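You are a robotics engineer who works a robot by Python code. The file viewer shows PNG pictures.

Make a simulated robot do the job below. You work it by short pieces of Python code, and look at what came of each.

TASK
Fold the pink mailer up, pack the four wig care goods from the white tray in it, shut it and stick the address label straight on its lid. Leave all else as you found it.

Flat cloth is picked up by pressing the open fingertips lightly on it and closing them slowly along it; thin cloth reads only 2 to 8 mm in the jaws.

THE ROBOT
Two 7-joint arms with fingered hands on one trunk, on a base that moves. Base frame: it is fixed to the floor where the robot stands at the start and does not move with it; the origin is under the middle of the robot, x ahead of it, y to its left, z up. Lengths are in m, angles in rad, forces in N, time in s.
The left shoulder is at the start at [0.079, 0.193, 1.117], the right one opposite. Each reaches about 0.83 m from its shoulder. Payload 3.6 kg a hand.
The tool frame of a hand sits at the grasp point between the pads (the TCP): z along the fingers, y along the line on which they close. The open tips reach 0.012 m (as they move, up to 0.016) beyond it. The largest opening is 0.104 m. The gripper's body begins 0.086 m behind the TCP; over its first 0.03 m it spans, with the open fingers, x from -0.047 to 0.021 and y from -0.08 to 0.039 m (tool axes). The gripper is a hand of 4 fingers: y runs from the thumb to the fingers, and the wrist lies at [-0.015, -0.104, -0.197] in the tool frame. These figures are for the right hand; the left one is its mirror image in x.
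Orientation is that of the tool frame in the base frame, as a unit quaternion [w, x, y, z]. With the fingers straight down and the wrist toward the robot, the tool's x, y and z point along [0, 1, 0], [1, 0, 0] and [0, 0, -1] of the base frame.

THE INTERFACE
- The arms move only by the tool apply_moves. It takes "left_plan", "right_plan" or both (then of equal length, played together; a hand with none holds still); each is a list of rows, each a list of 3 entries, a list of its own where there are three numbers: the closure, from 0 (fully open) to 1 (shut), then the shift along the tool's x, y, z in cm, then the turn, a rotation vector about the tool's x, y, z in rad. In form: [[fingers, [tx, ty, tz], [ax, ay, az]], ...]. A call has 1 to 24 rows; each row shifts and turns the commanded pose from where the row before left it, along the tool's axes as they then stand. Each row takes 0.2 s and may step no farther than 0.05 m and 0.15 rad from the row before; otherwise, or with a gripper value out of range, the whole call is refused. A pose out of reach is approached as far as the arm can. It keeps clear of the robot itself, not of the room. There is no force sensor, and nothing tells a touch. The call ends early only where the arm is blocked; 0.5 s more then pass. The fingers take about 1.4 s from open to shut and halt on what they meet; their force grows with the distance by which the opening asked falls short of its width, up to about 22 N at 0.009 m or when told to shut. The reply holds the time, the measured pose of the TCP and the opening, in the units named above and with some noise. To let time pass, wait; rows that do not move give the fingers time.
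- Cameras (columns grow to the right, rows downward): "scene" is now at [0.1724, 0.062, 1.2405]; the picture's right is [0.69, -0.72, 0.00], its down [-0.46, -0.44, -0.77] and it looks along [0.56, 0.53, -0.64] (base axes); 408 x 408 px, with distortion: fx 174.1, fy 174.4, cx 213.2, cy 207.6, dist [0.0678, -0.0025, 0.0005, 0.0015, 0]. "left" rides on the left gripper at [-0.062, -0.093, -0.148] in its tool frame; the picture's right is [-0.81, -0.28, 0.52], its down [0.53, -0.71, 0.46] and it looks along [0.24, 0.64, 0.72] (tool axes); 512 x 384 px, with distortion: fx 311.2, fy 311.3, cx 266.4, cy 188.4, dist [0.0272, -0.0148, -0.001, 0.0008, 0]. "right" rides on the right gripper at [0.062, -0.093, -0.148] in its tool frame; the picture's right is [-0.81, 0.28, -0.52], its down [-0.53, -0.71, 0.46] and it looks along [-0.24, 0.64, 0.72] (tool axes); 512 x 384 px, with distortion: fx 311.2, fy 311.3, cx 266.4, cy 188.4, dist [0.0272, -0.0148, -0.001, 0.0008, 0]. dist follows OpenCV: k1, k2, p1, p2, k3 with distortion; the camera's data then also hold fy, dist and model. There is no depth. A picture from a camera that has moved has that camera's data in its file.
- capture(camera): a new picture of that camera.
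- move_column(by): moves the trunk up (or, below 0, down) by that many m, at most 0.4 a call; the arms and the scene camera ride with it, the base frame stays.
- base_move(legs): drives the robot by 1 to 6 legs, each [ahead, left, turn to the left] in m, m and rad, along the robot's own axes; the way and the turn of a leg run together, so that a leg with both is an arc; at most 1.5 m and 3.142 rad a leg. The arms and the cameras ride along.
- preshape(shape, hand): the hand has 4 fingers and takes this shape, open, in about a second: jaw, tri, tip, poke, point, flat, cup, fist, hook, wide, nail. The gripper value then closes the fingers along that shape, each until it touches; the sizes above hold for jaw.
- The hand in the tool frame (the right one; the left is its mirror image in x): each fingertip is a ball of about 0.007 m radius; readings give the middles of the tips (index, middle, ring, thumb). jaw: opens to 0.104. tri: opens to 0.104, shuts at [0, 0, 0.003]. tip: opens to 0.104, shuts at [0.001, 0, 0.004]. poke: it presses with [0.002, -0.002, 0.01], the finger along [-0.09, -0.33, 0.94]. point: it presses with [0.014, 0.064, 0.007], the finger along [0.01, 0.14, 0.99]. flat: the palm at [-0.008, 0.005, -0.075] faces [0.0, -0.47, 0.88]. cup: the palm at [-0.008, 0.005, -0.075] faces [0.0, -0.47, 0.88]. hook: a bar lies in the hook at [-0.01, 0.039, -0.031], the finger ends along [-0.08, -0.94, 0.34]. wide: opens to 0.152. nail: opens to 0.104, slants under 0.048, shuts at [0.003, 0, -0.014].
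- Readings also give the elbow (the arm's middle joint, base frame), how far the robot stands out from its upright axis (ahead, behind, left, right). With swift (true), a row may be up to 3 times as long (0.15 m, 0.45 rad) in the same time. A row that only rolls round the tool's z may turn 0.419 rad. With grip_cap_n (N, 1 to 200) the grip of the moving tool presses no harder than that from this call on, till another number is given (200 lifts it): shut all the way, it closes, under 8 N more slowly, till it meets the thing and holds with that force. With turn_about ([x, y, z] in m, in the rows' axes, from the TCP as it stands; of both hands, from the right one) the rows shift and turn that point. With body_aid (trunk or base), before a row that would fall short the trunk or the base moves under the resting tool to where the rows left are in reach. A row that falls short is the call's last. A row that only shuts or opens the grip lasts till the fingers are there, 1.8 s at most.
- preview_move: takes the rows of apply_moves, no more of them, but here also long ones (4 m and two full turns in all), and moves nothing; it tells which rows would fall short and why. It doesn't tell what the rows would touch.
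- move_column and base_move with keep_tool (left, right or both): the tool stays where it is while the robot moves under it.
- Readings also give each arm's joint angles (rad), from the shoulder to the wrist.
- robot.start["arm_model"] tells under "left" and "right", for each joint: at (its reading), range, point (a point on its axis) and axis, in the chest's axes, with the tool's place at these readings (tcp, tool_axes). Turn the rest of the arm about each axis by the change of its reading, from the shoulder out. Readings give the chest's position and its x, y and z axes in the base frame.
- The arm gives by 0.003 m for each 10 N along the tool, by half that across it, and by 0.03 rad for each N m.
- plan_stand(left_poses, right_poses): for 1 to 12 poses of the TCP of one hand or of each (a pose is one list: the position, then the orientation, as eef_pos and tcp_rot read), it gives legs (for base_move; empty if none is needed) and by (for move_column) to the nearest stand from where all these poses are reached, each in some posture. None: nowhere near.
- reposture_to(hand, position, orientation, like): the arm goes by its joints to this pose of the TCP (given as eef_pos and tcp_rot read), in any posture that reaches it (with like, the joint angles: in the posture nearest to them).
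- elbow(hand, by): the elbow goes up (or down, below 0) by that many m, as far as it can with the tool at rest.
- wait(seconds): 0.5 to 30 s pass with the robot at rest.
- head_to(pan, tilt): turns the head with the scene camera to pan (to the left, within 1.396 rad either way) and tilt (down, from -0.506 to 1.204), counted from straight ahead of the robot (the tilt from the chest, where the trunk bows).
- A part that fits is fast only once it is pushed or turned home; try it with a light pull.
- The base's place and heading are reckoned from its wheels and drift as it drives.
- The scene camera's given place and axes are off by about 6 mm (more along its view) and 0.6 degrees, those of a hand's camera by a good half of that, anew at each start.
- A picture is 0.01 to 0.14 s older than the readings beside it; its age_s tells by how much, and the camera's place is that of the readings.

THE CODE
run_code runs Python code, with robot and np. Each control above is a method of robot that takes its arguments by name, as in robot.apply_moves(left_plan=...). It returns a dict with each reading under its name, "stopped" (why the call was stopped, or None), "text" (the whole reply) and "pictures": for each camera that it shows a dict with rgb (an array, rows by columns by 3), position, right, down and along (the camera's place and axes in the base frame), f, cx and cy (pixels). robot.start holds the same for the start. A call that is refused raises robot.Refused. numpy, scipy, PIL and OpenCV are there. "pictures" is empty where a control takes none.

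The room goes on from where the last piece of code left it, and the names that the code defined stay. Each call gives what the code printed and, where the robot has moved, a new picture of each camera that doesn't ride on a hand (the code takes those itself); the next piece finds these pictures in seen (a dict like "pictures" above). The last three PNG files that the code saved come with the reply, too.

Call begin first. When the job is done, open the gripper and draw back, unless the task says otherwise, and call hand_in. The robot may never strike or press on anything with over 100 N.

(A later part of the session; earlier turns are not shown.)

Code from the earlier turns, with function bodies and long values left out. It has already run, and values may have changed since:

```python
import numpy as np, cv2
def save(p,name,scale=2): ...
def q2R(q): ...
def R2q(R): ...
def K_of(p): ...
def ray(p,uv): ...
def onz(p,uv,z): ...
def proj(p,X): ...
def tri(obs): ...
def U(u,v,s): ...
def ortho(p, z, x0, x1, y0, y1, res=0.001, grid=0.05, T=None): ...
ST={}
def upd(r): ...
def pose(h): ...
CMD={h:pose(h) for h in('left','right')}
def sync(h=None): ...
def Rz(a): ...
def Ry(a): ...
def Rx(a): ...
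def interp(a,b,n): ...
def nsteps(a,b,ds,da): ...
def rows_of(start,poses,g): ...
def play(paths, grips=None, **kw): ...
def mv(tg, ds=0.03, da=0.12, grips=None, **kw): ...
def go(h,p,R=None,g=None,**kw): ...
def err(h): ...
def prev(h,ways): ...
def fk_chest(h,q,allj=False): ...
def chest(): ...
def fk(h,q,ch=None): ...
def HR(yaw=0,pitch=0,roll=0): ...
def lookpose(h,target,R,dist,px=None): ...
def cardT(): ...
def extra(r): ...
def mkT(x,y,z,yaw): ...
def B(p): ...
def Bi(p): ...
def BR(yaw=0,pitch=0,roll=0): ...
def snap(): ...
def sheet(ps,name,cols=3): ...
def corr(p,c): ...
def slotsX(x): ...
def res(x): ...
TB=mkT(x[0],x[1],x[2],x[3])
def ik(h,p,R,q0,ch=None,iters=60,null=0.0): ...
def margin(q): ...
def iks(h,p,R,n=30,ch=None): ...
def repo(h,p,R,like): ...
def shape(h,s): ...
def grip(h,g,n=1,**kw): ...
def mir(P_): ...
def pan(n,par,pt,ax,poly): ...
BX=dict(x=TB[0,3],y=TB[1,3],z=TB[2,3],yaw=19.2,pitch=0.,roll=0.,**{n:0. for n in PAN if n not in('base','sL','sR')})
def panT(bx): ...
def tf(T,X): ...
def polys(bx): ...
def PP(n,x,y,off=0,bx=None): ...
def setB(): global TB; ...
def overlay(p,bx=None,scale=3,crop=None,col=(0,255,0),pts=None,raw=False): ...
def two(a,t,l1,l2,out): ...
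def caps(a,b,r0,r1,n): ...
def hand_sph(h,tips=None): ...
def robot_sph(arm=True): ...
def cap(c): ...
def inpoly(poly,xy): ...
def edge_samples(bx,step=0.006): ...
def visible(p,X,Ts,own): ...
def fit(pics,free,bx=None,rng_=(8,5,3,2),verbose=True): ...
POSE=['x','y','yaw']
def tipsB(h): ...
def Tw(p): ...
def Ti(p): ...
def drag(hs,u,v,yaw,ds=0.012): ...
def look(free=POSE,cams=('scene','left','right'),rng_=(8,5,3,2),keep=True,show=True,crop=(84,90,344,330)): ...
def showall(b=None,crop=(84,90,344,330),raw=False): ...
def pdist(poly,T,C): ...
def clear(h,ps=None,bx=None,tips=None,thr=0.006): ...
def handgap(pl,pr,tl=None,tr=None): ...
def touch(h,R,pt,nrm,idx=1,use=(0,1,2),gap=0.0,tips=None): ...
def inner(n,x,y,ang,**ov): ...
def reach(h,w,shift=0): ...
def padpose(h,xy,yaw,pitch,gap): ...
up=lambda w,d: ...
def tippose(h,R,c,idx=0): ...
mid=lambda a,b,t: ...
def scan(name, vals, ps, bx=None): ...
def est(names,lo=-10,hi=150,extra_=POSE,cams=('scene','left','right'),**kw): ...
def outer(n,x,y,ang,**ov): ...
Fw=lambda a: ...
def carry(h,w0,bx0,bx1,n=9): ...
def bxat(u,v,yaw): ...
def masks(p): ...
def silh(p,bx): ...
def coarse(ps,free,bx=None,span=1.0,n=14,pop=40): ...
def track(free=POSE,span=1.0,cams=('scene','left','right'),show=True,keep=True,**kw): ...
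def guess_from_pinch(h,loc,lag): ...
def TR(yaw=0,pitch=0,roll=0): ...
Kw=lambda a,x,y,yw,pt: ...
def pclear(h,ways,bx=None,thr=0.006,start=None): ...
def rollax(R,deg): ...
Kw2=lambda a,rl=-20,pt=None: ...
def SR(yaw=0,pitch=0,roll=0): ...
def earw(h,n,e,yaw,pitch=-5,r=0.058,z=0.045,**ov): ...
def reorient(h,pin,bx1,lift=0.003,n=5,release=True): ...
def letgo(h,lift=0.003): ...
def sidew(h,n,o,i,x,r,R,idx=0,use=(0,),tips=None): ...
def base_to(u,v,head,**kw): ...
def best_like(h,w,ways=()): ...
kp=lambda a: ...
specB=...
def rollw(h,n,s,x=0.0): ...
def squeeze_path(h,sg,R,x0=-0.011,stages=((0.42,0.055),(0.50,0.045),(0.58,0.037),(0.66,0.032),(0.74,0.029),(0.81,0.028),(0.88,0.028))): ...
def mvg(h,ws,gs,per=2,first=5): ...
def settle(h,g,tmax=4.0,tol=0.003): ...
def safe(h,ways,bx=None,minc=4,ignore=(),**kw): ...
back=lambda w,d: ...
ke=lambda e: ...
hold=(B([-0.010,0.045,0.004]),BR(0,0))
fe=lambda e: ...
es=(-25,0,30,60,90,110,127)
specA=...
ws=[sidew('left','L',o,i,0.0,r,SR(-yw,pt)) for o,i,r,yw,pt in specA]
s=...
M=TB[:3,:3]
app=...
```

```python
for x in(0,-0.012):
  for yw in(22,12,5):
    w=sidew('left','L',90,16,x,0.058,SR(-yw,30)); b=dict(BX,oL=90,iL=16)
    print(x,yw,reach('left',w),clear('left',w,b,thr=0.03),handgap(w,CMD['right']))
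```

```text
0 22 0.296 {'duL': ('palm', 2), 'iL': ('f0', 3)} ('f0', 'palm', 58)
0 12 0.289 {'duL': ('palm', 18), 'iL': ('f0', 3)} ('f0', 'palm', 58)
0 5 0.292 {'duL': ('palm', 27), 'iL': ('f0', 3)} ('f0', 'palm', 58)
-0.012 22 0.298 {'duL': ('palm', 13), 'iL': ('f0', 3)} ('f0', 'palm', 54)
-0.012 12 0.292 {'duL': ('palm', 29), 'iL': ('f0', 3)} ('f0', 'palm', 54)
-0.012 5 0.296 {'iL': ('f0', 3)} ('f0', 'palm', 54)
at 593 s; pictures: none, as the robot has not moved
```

```python
specA=[(-16,0,0.066,35,50),(0,0,0.066,35,50),(15,6,0.066,35,48),(30,10,0.064,32,45),(50,12,0.060,26,40),(70,14,0.058,20,35),(90,16,0.058,14,30)]
ws=[sidew('left','L',o,i,-0.003 if o>60 else 0.0,r,SR(-yw,pt)) for o,i,r,yw,pt in specA]
s=prev('left',app+ws); print(s[:100]); assert s.startswith('every')
print(mv({'left':app},ds=0.025),ST['left_joint angles'])
s=prev('left',ws[1:]); print(s[:100]); assert s.startswith('every')
print(mv({'left':ws[1:5]},ds=0.008),err('left'),err('right'))
BX.update(oL=50,iL=10); track(['oL','iL'],0.5); print(ST['left_joint angles'])
```

```text
every row is in reach
left fingertips at the last pose, as now bent (base frame): [[0.273, 0.42, 0.9
True [-0.016, 0.202, -0.271, 1.642, -1.014, 0.689, 0.916]
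every row is in reach
left fingertips at the last pose, as now bent (base frame): [[0.273, 0.42, 0.9
True (array([1. , 1.8, 1.2]), array([ 0.1, -0. , -0.2])) (array([-0.1,  4.6,  6.2]), array([ 1.7,  0.2, -0.2]))
{'oL': 46.7, 'iL': 16.0} n 634 med 0.4
[0.667, 0.857, -1.178, 2.412, -0.592, -0.644, 1.126]
at 604 s; pictures: scene, a.png, b.png
```

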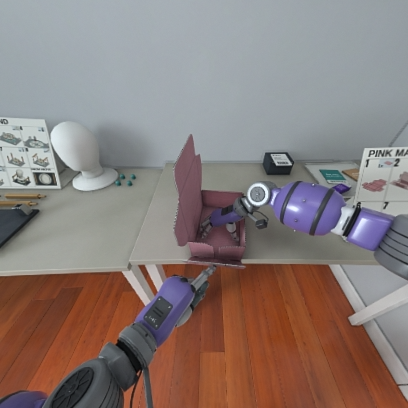

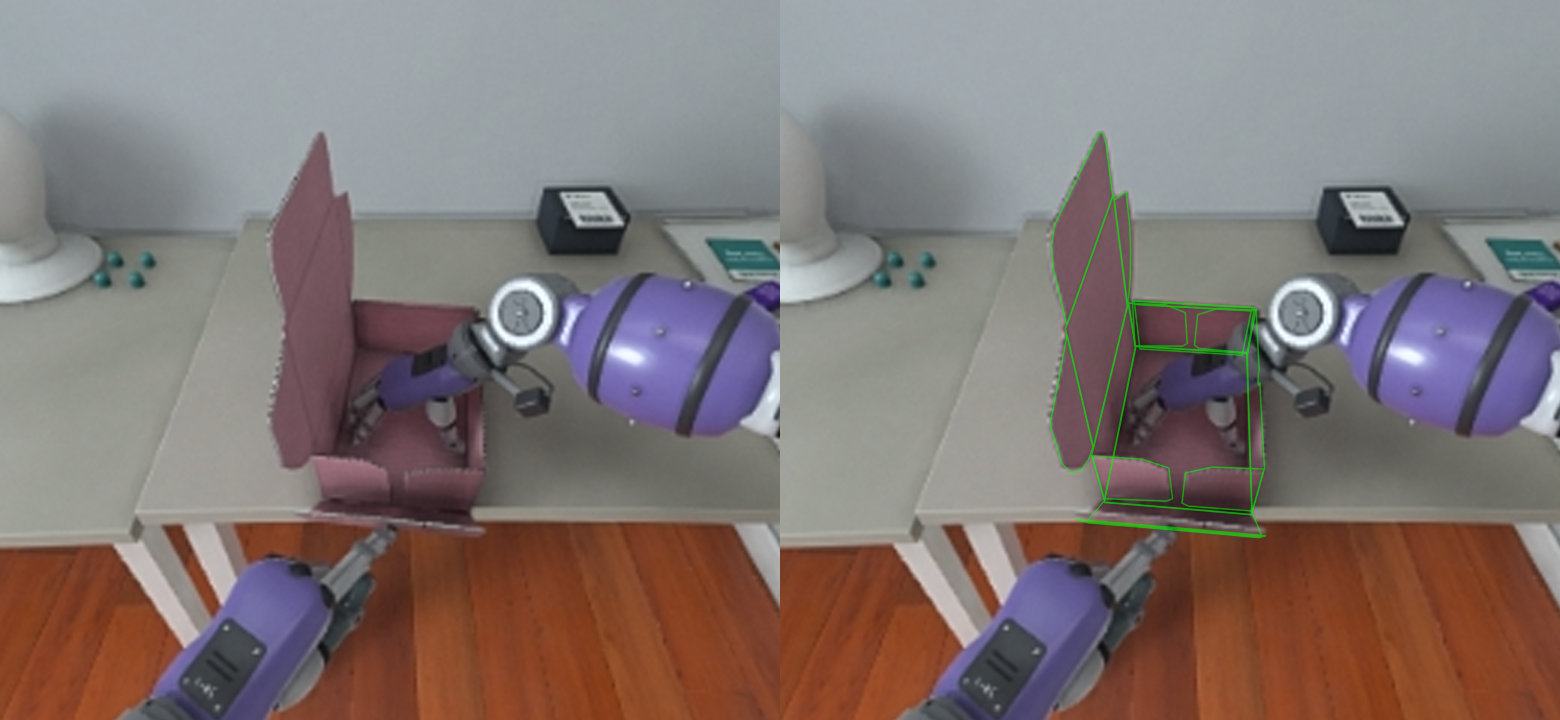

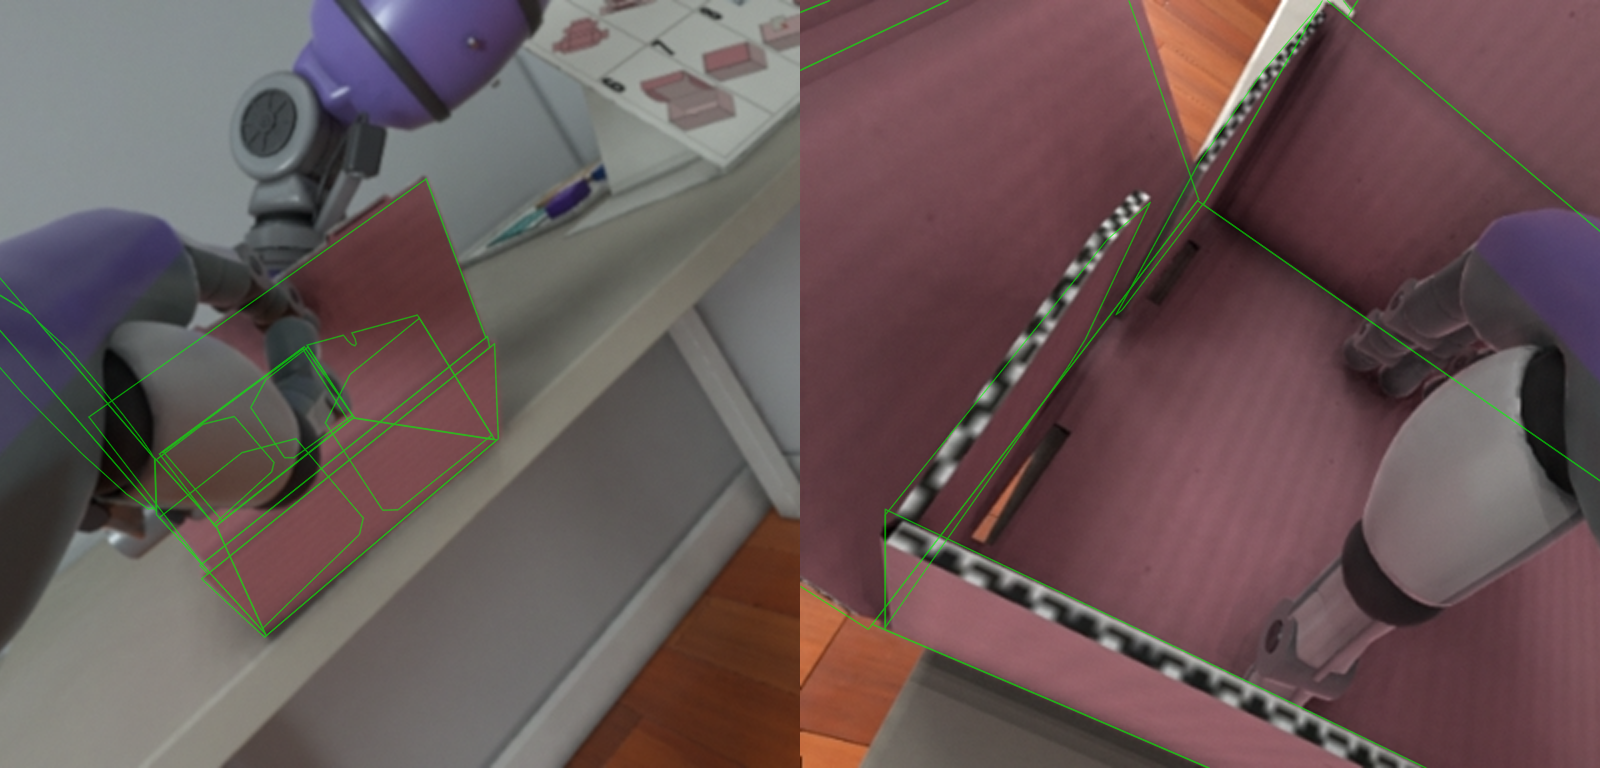

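```python
print(mv({'left':ws[5:7]},ds=0.007),err('left'),err('right'))
BX.update(oL=88,iL=20); look(['oL','iL'],rng_=(6,4,3,2),show=False)
M=TB[:3,:3]
ret=[ws[5],ws[4],(ws[4][0]+M@[0.13,0.03,0.02],SR(-30,30))]
s=prev('left',ret); print(s[:150],pclear('left',ret[2:],dict(BX,oL=60,iL=0),start=ws[4])); assert s.startswith('every')
print(mv({'left':ret},ds=0.02))
BX.update(oL=60,iL=0); look(POSE+['oL','iL','K'],rng_=(6,4,3,2)); print(ST['left_joint angles'],Ti(CMD['left'][0]))
```

```text
True (array([ 0.6, -0.4,  0.9]), array([ 0.1,  0.2, -0.3])) (array([-0.4,  4.4,  5.8]), array([ 1.7,  0.4, -0.2]))
{'oL': 89.8, 'iL': 16.4} n 501 med 0.5
every row is in reach
left fingertips at the last pose, as now bent (base frame): [[0.105, 0.485, 0.93], [0.019, 0.516, 0.945], [0.015, 0.533, 0.949], {}
True
{'x': 0.3786, 'y': 0.4695, 'yaw': 113.9, 'oL': 55.1, 'iL': 2.1, 'K': 84.8} n 792 med 0.59
[0.775, 1.415, -1.054, 2.485, -0.305, -0.319, 1.281] [0.28907545 0.415201   0.09888092]
at 612 s; pictures: scene, a.png, b.png
```

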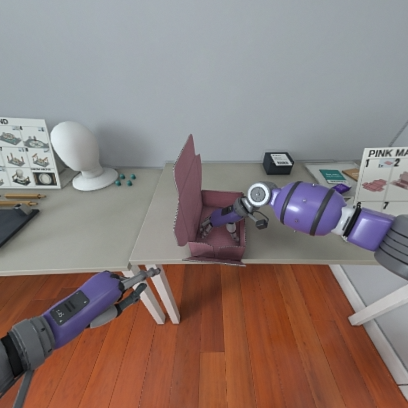

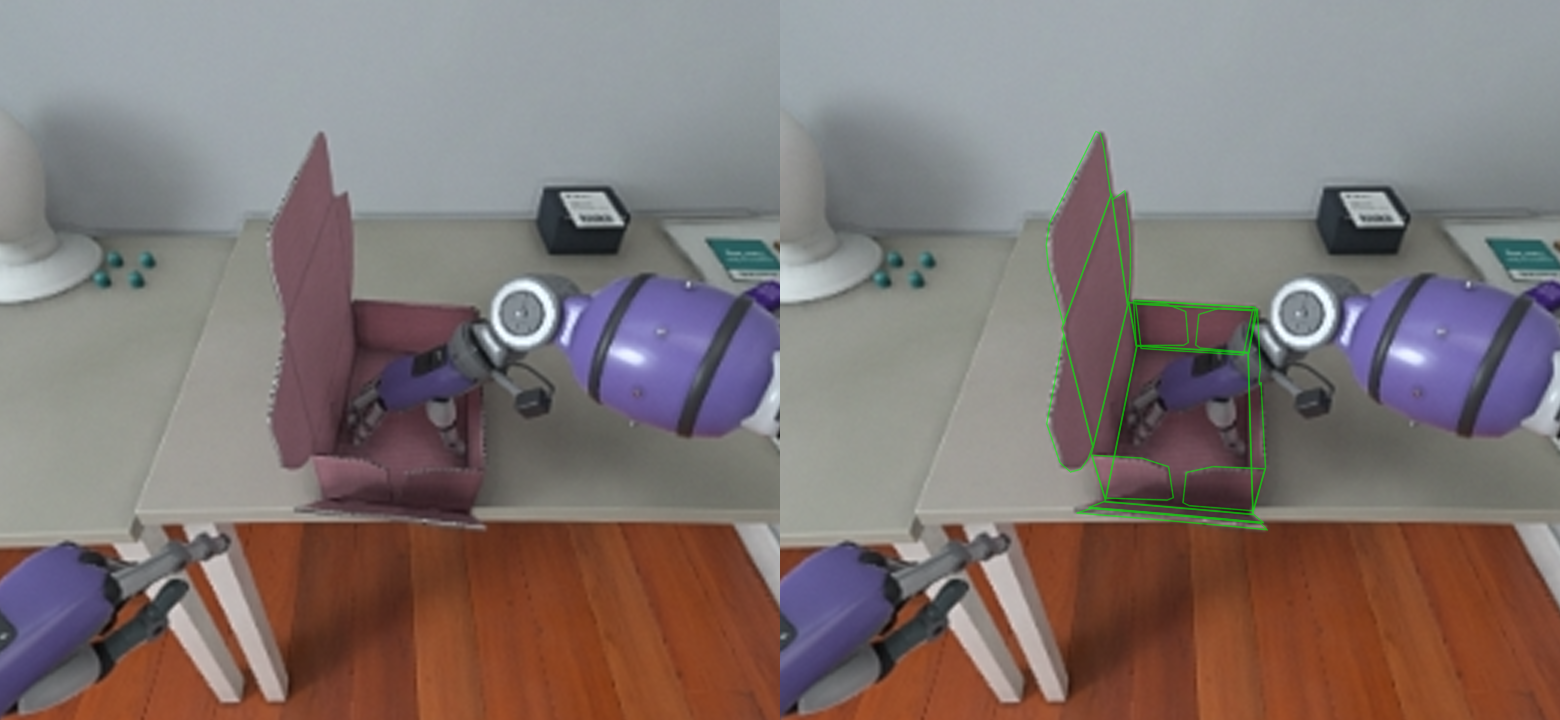

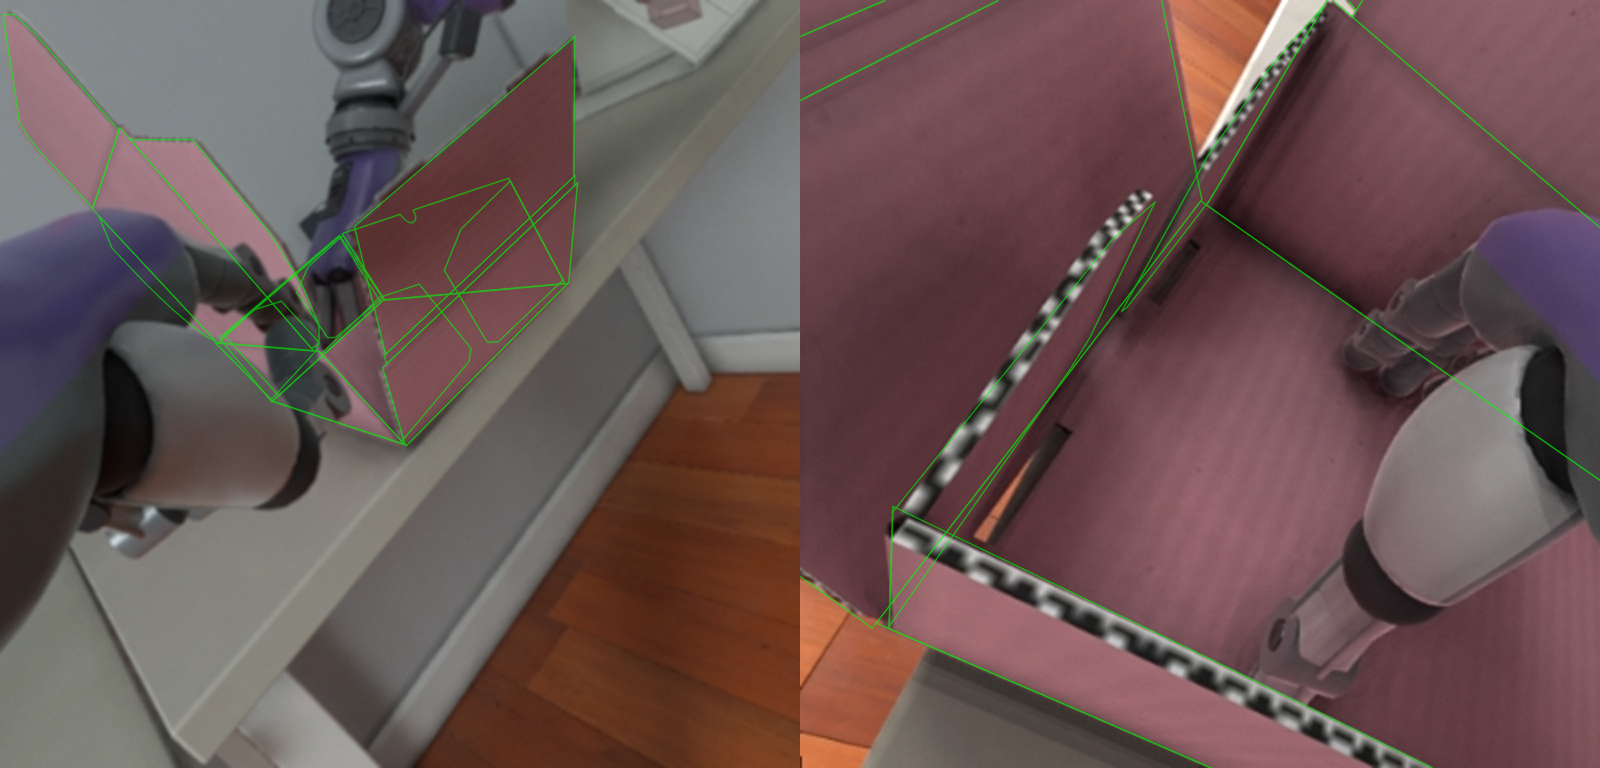

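```python
safe('left',[(Tw([0.27,0.56,0.13]),TR(-35,20))])
shape('left','jaw')
hold=(B([-0.002,-0.05,0.005]),BR(-8,0))
ways=[(CMD['right'][0]+TB[:3,:3]@[0.005,0,0.02],CMD['right'][1]),up(hold,0.02)]
print(reach('right',hold),pclear('right',ways[1:]+[up(hold,0.012)],thr=0.012,start=ways[0]),prev('right',ways+[hold])[:120])
BX.update(oL=55,iL=0)
specB[0]=(42,0,0.058,12,45); specB[1]=(57,0,0.058,12,45)
wb=[rollw('left','L',s) for s in specB]
for s,w in zip(specB,wb):
    b=dict(BX,oL=max(s[0],55),iL=s[1]); print(s[:2],reach('left',w),np.round(Bi(w[0]),3),clear('left',w,b,thr=0.012),handgap(w,hold),clear('right',up(hold,0.007),b,thr=0.015).keys())
M=TB[:3,:3]
app=[(wb[0][0]+M@[0.12,0.01,0.0],SR(-22,42)),wb[0]]
wsq,gs=squeeze_path('left',1,SR(0,3))
print(pclear('left',app,thr=0.015),[reach('left',w) for w in app]); print(prev('left',app+wb+wsq)[:330]); print(ST['left_joint angles'])
```

```text
0.566 {'F': ('th', 8, 0), 'base': ('f1', 6, 1), 'table': ('f1', 9, 1)} every row is in reach
right fingertips at the last pose, as now bent (base frame): [[0.404, 0.544, 0.803], [0.42, 0.548,
(42, 0) 0.297 [-0.002  0.285  0.054] {} ('f0', 'cam', 201) dict_keys(['base', 'F', 'table'])
(57, 0) 0.284 [-0.002  0.257  0.082] {'iL': ('f1', 3)} ('f0', 'cam', 169) dict_keys(['base', 'F', 'table'])
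(75, 12) 0.286 [-0.003  0.206  0.109] {'iL': ('f1', 3)} ('f0', 'cam', 117) dict_keys(['base', 'F', 'table'])
(90, 22) 0.31 [-0.006  0.16   0.117] {'iL': ('f1', 3)} ('f0', 'cam', 76) dict_keys(['base', 'F', 'table'])
(91, 45) 0.332 [-0.009  0.138  0.113] {'iL': ('f1', 3)} ('f0', 'cam', 61) dict_keys(['base', 'F', 'table'])
(91, 70) 0.362 [-0.011  0.122  0.103] {'iL': ('f1', 3)} ('f0', 'cam', 51) dict_keys(['base', 'F', 'table'])
(91, 90) 0.384 [-0.011  0.116  0.09 ] {'iL': ('f1', 3)} ('f0', 'cam', 49) dict_keys(['base', 'F', 'table'])
(91, 112) 0.404 [-0.011  0.116  0.074] {'iL': ('f1', 3)} ('palm', 'cam', 52) dict_keys(['base', 'F', 'table'])
(91, 132) 0.419 [-0.011  0.121  0.058] {'iL': ('f1', 3)} ('palm', 'cam', 55) dict_keys(['base', 'F', 'table'])
{} [0.278, 0.297]
every row is in reach
left fingertips at the last pose, as now bent (base frame): [[0.328, 0.429, 0.83], [0.32, 0.444, 0.829], [0.313, 0.458, 0.832], [0.22, 0.386, 0.826]]
[1.012, 1.824, -1.117, 2.29, -0.37, 0.197, 1.607]
at 615 s; pictures: scene
```

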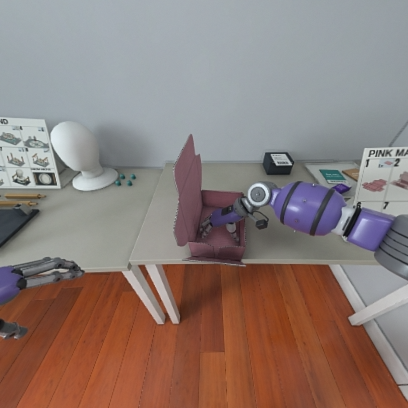

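```python
mv({'right':ways},ds=0.015); go('right',*hold,ds=0.006); print(err('right'),Ti(ST['right_elbow']) if 'right_elbow' in ST else [k for k in ST if 'elb' in k])
w0=(Tw([0.28,0.54,0.13]),TR(-40,15))
for o in best_like('left',w0,app+wb+wsq): print(o)
```

```text
(array([ 1.1, -0. ,  5.2]), array([1.1, 0.2, 0.3])) [ 0.34467871 -0.01864074  0.2627    ]
(True, 0.06, 0.0, array([ 0.4 ,  1.88, -0.51,  2.29, -0.4 ,  0.17,  1.71]), array([-0.04,  0.73,  0.47]))
(False, 0.01, 0.22, array([-0.05,  1.11,  0.42,  2.29,  1.59, -0.91, -0.54]), array([-0.11,  0.7 ,  0.26]))
(False, 0.01, 0.19, array([-0.34,  1.3 ,  0.57,  2.29, -1.44,  0.68,  2.58]), array([-0.11,  0.72,  0.32]))
(False, 0.01, 0.12, array([ 1.18,  1.71, -1.14,  2.29,  1.98, -0.35, -0.74]), array([-0.08,  0.74,  0.41]))
(False, 0.01, 0.0, array([ 0.19,  2.05, -0.41,  2.29, -2.39, -0.21, -2.53]), array([-0.01,  0.72,  0.51]))
at 619 s; pictures: scene
```

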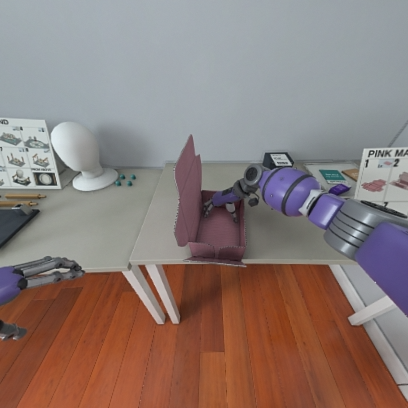

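```python
look(POSE+['oL'],rng_=(4,3,2),show=False)
wb=[rollw('left','L',s) for s in specB]; M=TB[:3,:3]
app=[(wb[0][0]+M@[0.12,0.01,0.0],SR(-22,42)),wb[0]]
print(safe('left',app,ds=0.025),ST['left_joint angles']); wsq,gs=squeeze_path('left',1,SR(0,3))
s=prev('left',wb[1:]+wsq); print(s[:200]); assert s.startswith('every')
print(mv({'left':wb[1:4]},ds=0.01),mv({'left':wb[4:6]},ds=0.005,da=0.06),err('left'),err('right'))
BX.update(oL=91,iL=68); look(POSE+['oL','iL','K'],rng_=(6,4,3,2)); print(ST['left_joint angles'])
```

```text
{'x': 0.3781, 'y': 0.4692, 'yaw': 114.3, 'oL': 55.7} n 744 med 0.59
True [1.103, 0.572, -2.016, 2.286, -1.077, -1.45, 1.602]
every row is in reach
left fingertips at the last pose, as now bent (base frame): [[0.328, 0.428, 0.83], [0.322, 0.444, 0.829], [0.315, 0.459, 0.833], [0.219, 0.386, 0.825]]
True True (array([ 0. ,  0.5, -1.1]), array([-0.1, -0.2, -0.2])) (array([1.6, 2.8, 4.7]), array([ 1.2, -0.2, -0.1]))
{'x': 0.3778, 'y': 0.4694, 'yaw': 114.5, 'oL': 91.6, 'iL': 67.3, 'K': 85.7} n 494 med 0.5
[1.436, 0.265, -1.463, 2.058, 0.082, -1.564, 1.312]
at 633 s; pictures: scene, a.png, b.png
```

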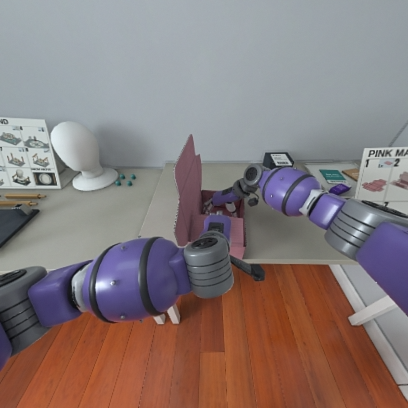

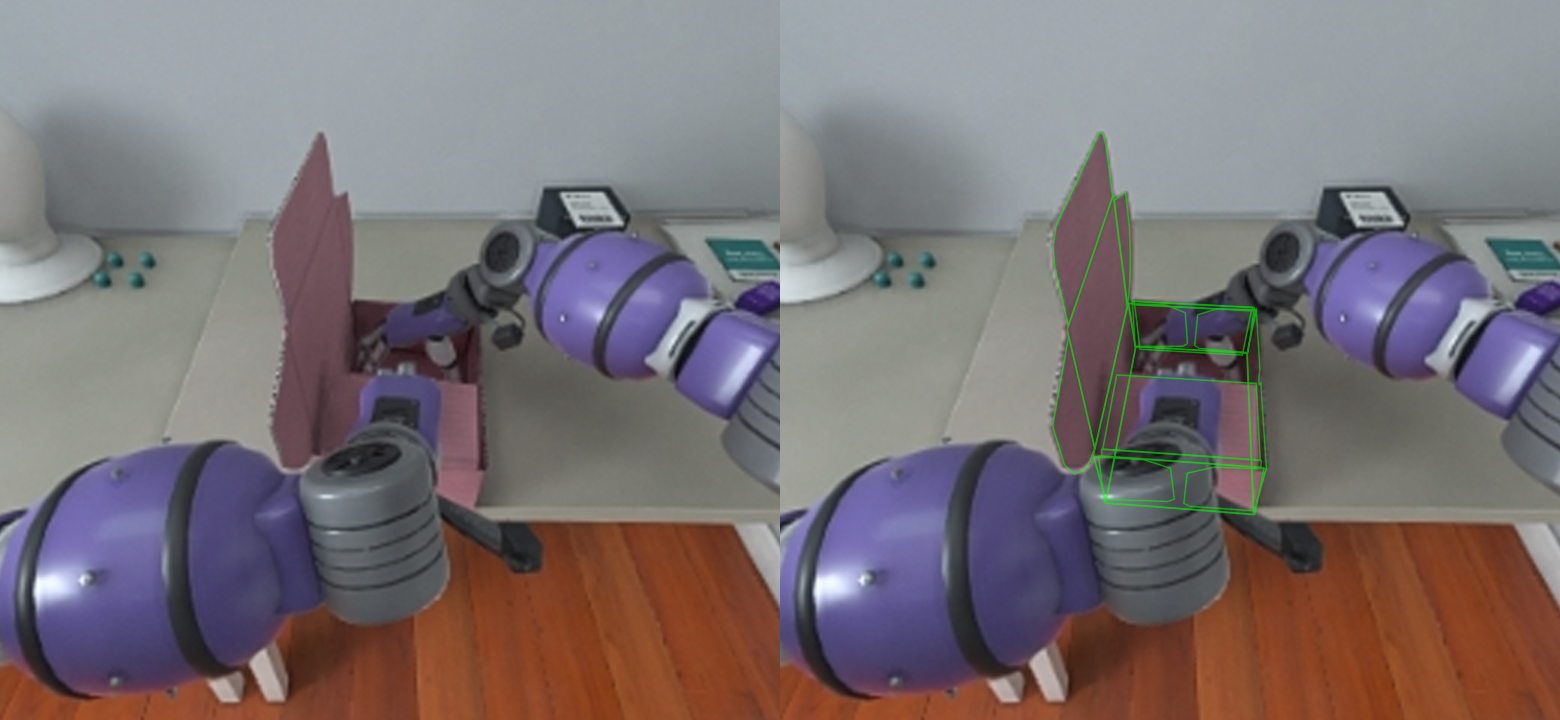

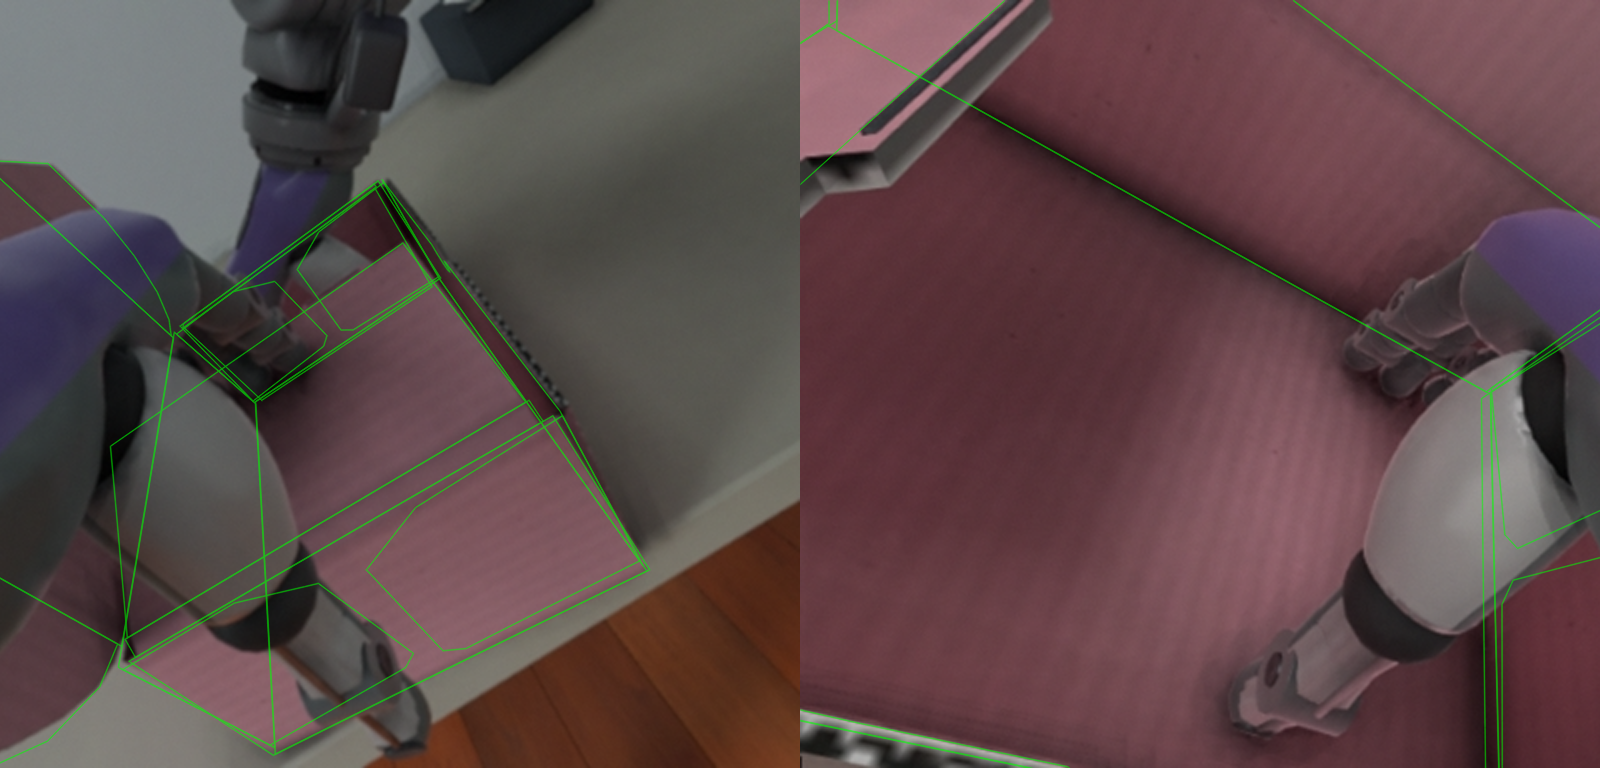

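```python
wb=[rollw('left','L',s) for s in specB]; wsq,gs=squeeze_path('left',1,SR(0,3))
s=prev('left',wb[6:]+wsq); print(s[:100]); assert s.startswith('every')
print(mv({'left':wb[6:]},ds=0.005,da=0.06),err('left'),err('right'))
print(mvg('left',wsq[:4],gs[:4]),err('left'),settle('left',gs[3]),tipsB('left'))
BX.update(oL=90,iL=155); look(POSE+['oL','iL'],rng_=(6,4,3,2)); print(ST['left_joint angles'],Ti(ST['left_elbow']))
```

```text
every row is in reach
left fingertips at the last pose, as now bent (base frame): [[0.328, 0.428, 0.
True (array([3. , 0.4, 0.1]), array([ 0.2, -0.3, -0. ])) (array([1.5, 2.8, 5. ]), array([ 1.4, -0. , -0.1]))
True (array([ 1.2,  1. , -1. ]), array([ 0.1,  0.1, -0. ])) 0.0329 [[-0.0168  0.0881  0.0284]
 [ 0.0006  0.086   0.0303]
 [ 0.0159  0.0844  0.0328]
 [-0.0109  0.1305  0.0285]]
{'x': 0.3768, 'y': 0.4686, 'yaw': 114.3, 'oL': 91.0, 'iL': 155.0} n 398 med 0.41
[1.408, 0.206, -1.421, 1.782, 0.321, -1.44, 1.21] [0.23448716 0.52059011 0.2041    ]
at 643 s; pictures: scene, a.png, b.png
```

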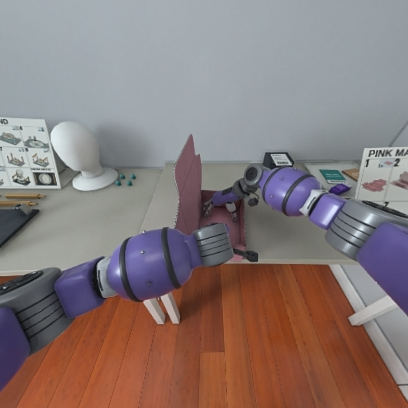

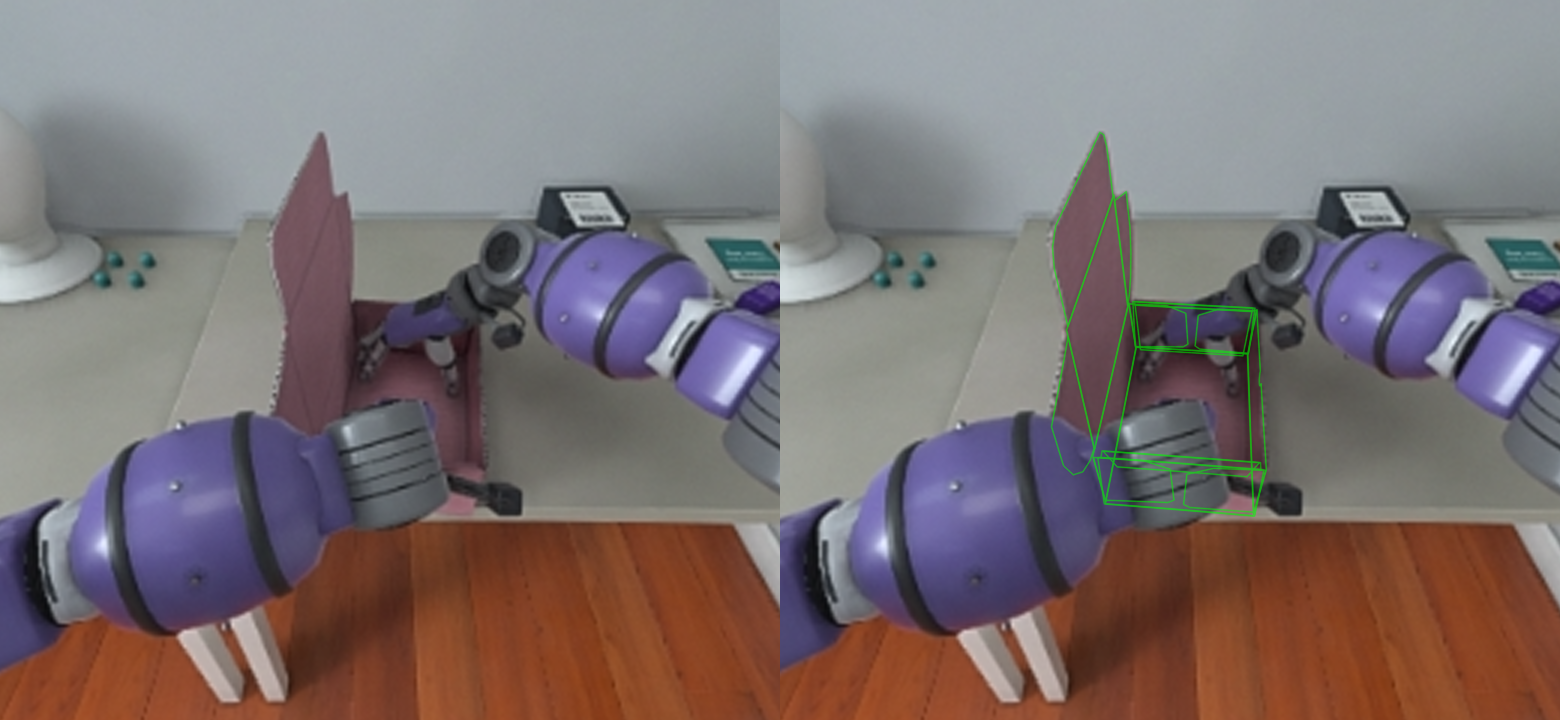

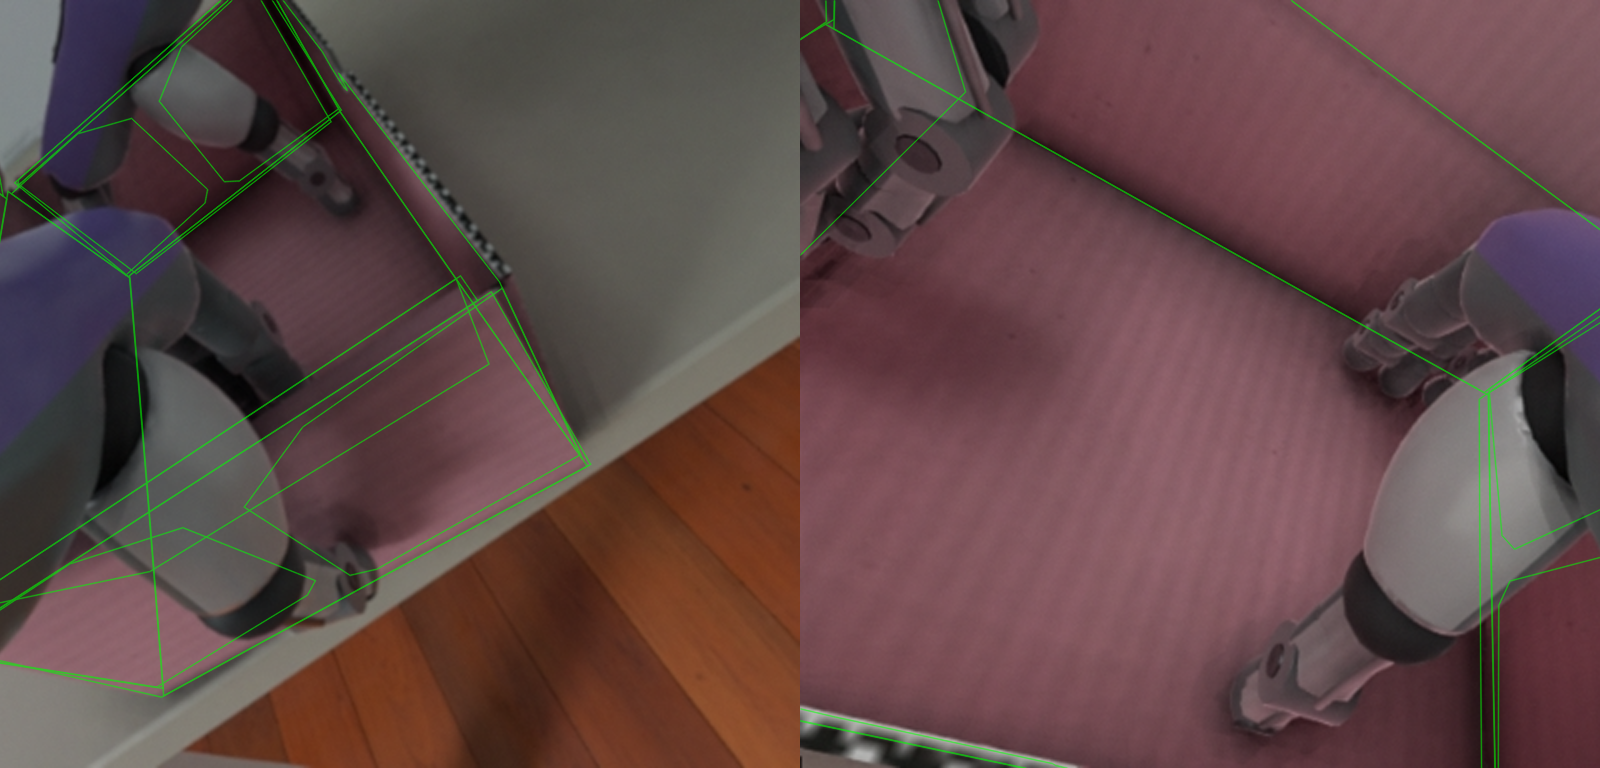

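```python
for w,g in zip(wsq[4:],gs[4:]):
    mvg('left',[w],[g],first=3); print(g,settle('left',g),tipsB('left')[:,1],err('left')[0])
grip('left',1.0); print(settle('left',1.0),tipsB('left'),err('left')[0],err('right')[0])
BX.update(iL=175,oL=90); look(POSE+['oL','F','K'],rng_=(4,3,2))
```

```text
0.74 0.0273 [0.0919 0.0922 0.0933 0.1288] [ 1.5  0.2 -0.7]
0.81 0.0249 [0.0939 0.0937 0.0943 0.1302] [3.5 1.  2.2]
0.88 0.0224 [0.0976 0.0981 0.0978 0.1296] [4.4 2.6 1.8]
0.0224 [[-1.660e-02  1.000e-01  2.680e-02]
 [ 1.000e-04  9.940e-02  2.720e-02]
 [ 1.710e-02  9.960e-02  3.020e-02]
 [-1.060e-02  1.305e-01  2.600e-02]] [3.4 1.6 1.1] [0.5 1.5 6. ]
{'x': 0.3763, 'y': 0.4683, 'yaw': 114.1, 'oL': 89.9, 'F': 87.8, 'K': 85.6} n 399 med 0.34
at 651 s; pictures: scene, a.png, b.png
```

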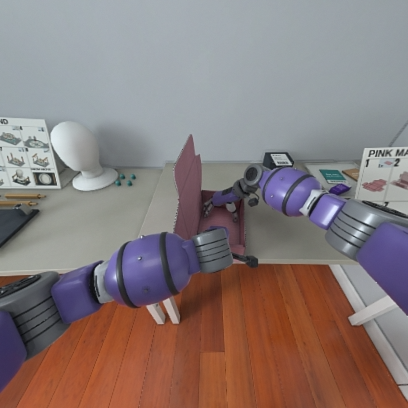

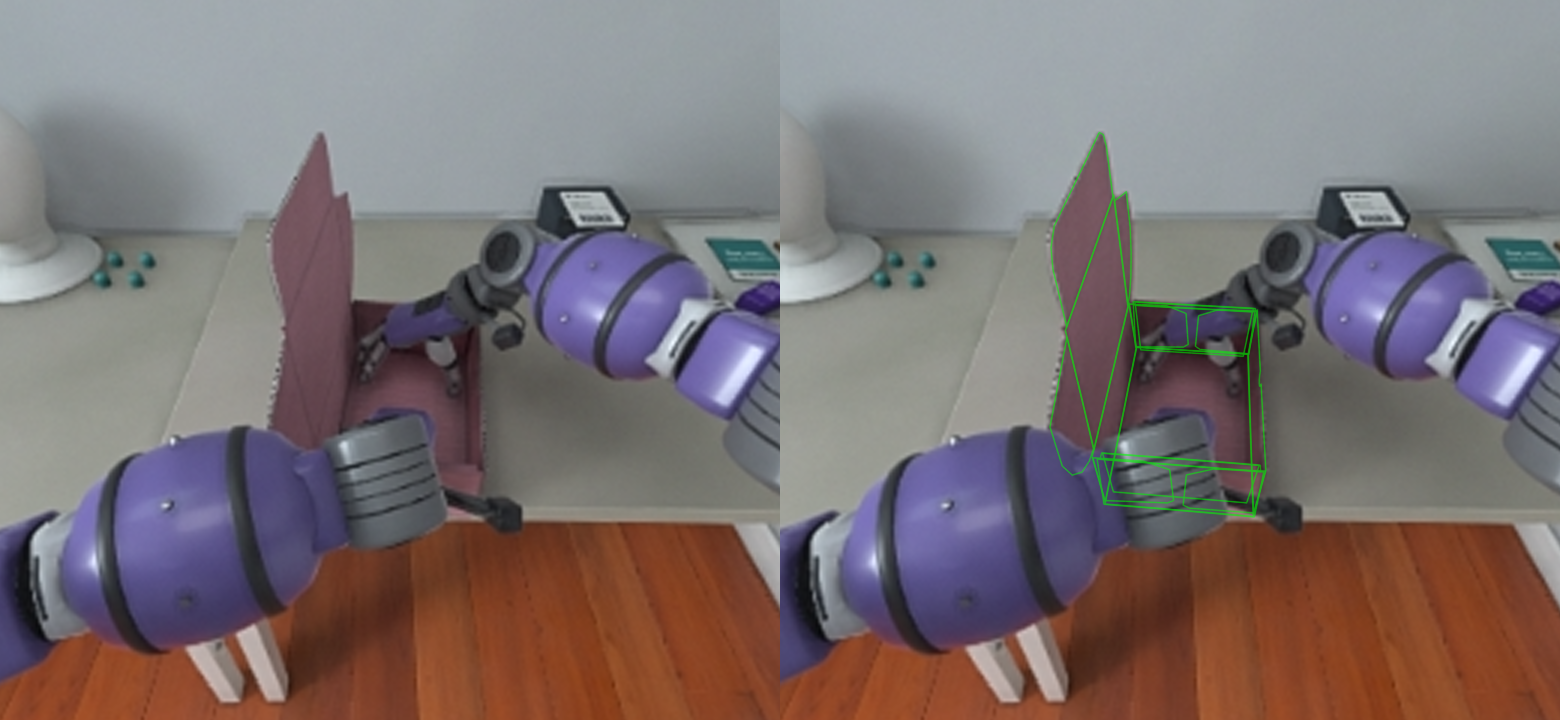

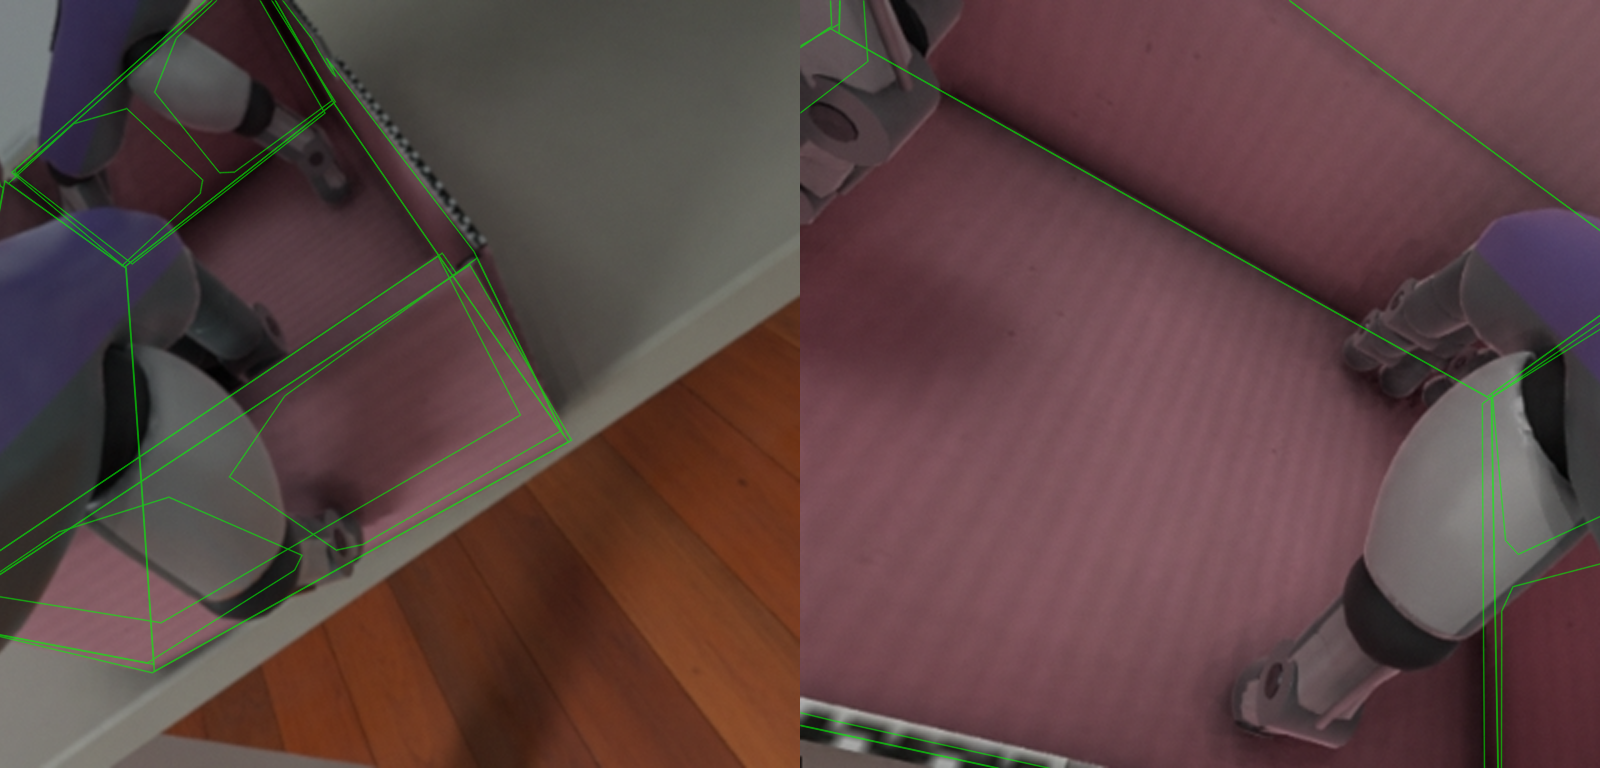

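```python
for dz in(0.003,0.003,-0.004,-0.004):
    go('left',*up(CMD['left'],dz),ds=0.002); upd(robot.wait(seconds=0.8)); print(dz,ST['left_width'],tipsB('left')[:,1:].ravel(),err('left')[0],err('right')[0])
look(None)
```

```text
0.003 0.0145 [0.106  0.0272 0.1064 0.0284 0.1053 0.0318 0.1289 0.0268] [ 1.1  2.3 -1.1] [0.9 2.1 4.5]
0.003 0.0105 [0.1073 0.0304 0.1075 0.0309 0.107  0.0341 0.1269 0.0303] [ 1.6  2.6 -1.6] [1.7 2.6 6.5]
-0.004 0.0103 [0.1073 0.0266 0.1075 0.0271 0.1069 0.0303 0.1268 0.0265] [ 2.1  1.6 -1.4] [2.4 1.4 4.9]
-0.004 0.0091 [0.1085 0.0278 0.1084 0.027  0.1094 0.031  0.1277 0.0273] [1.8 0.1 3.5] [2.1 1.4 4.6]
at 661 s; pictures: scene, a.png, b.png
```

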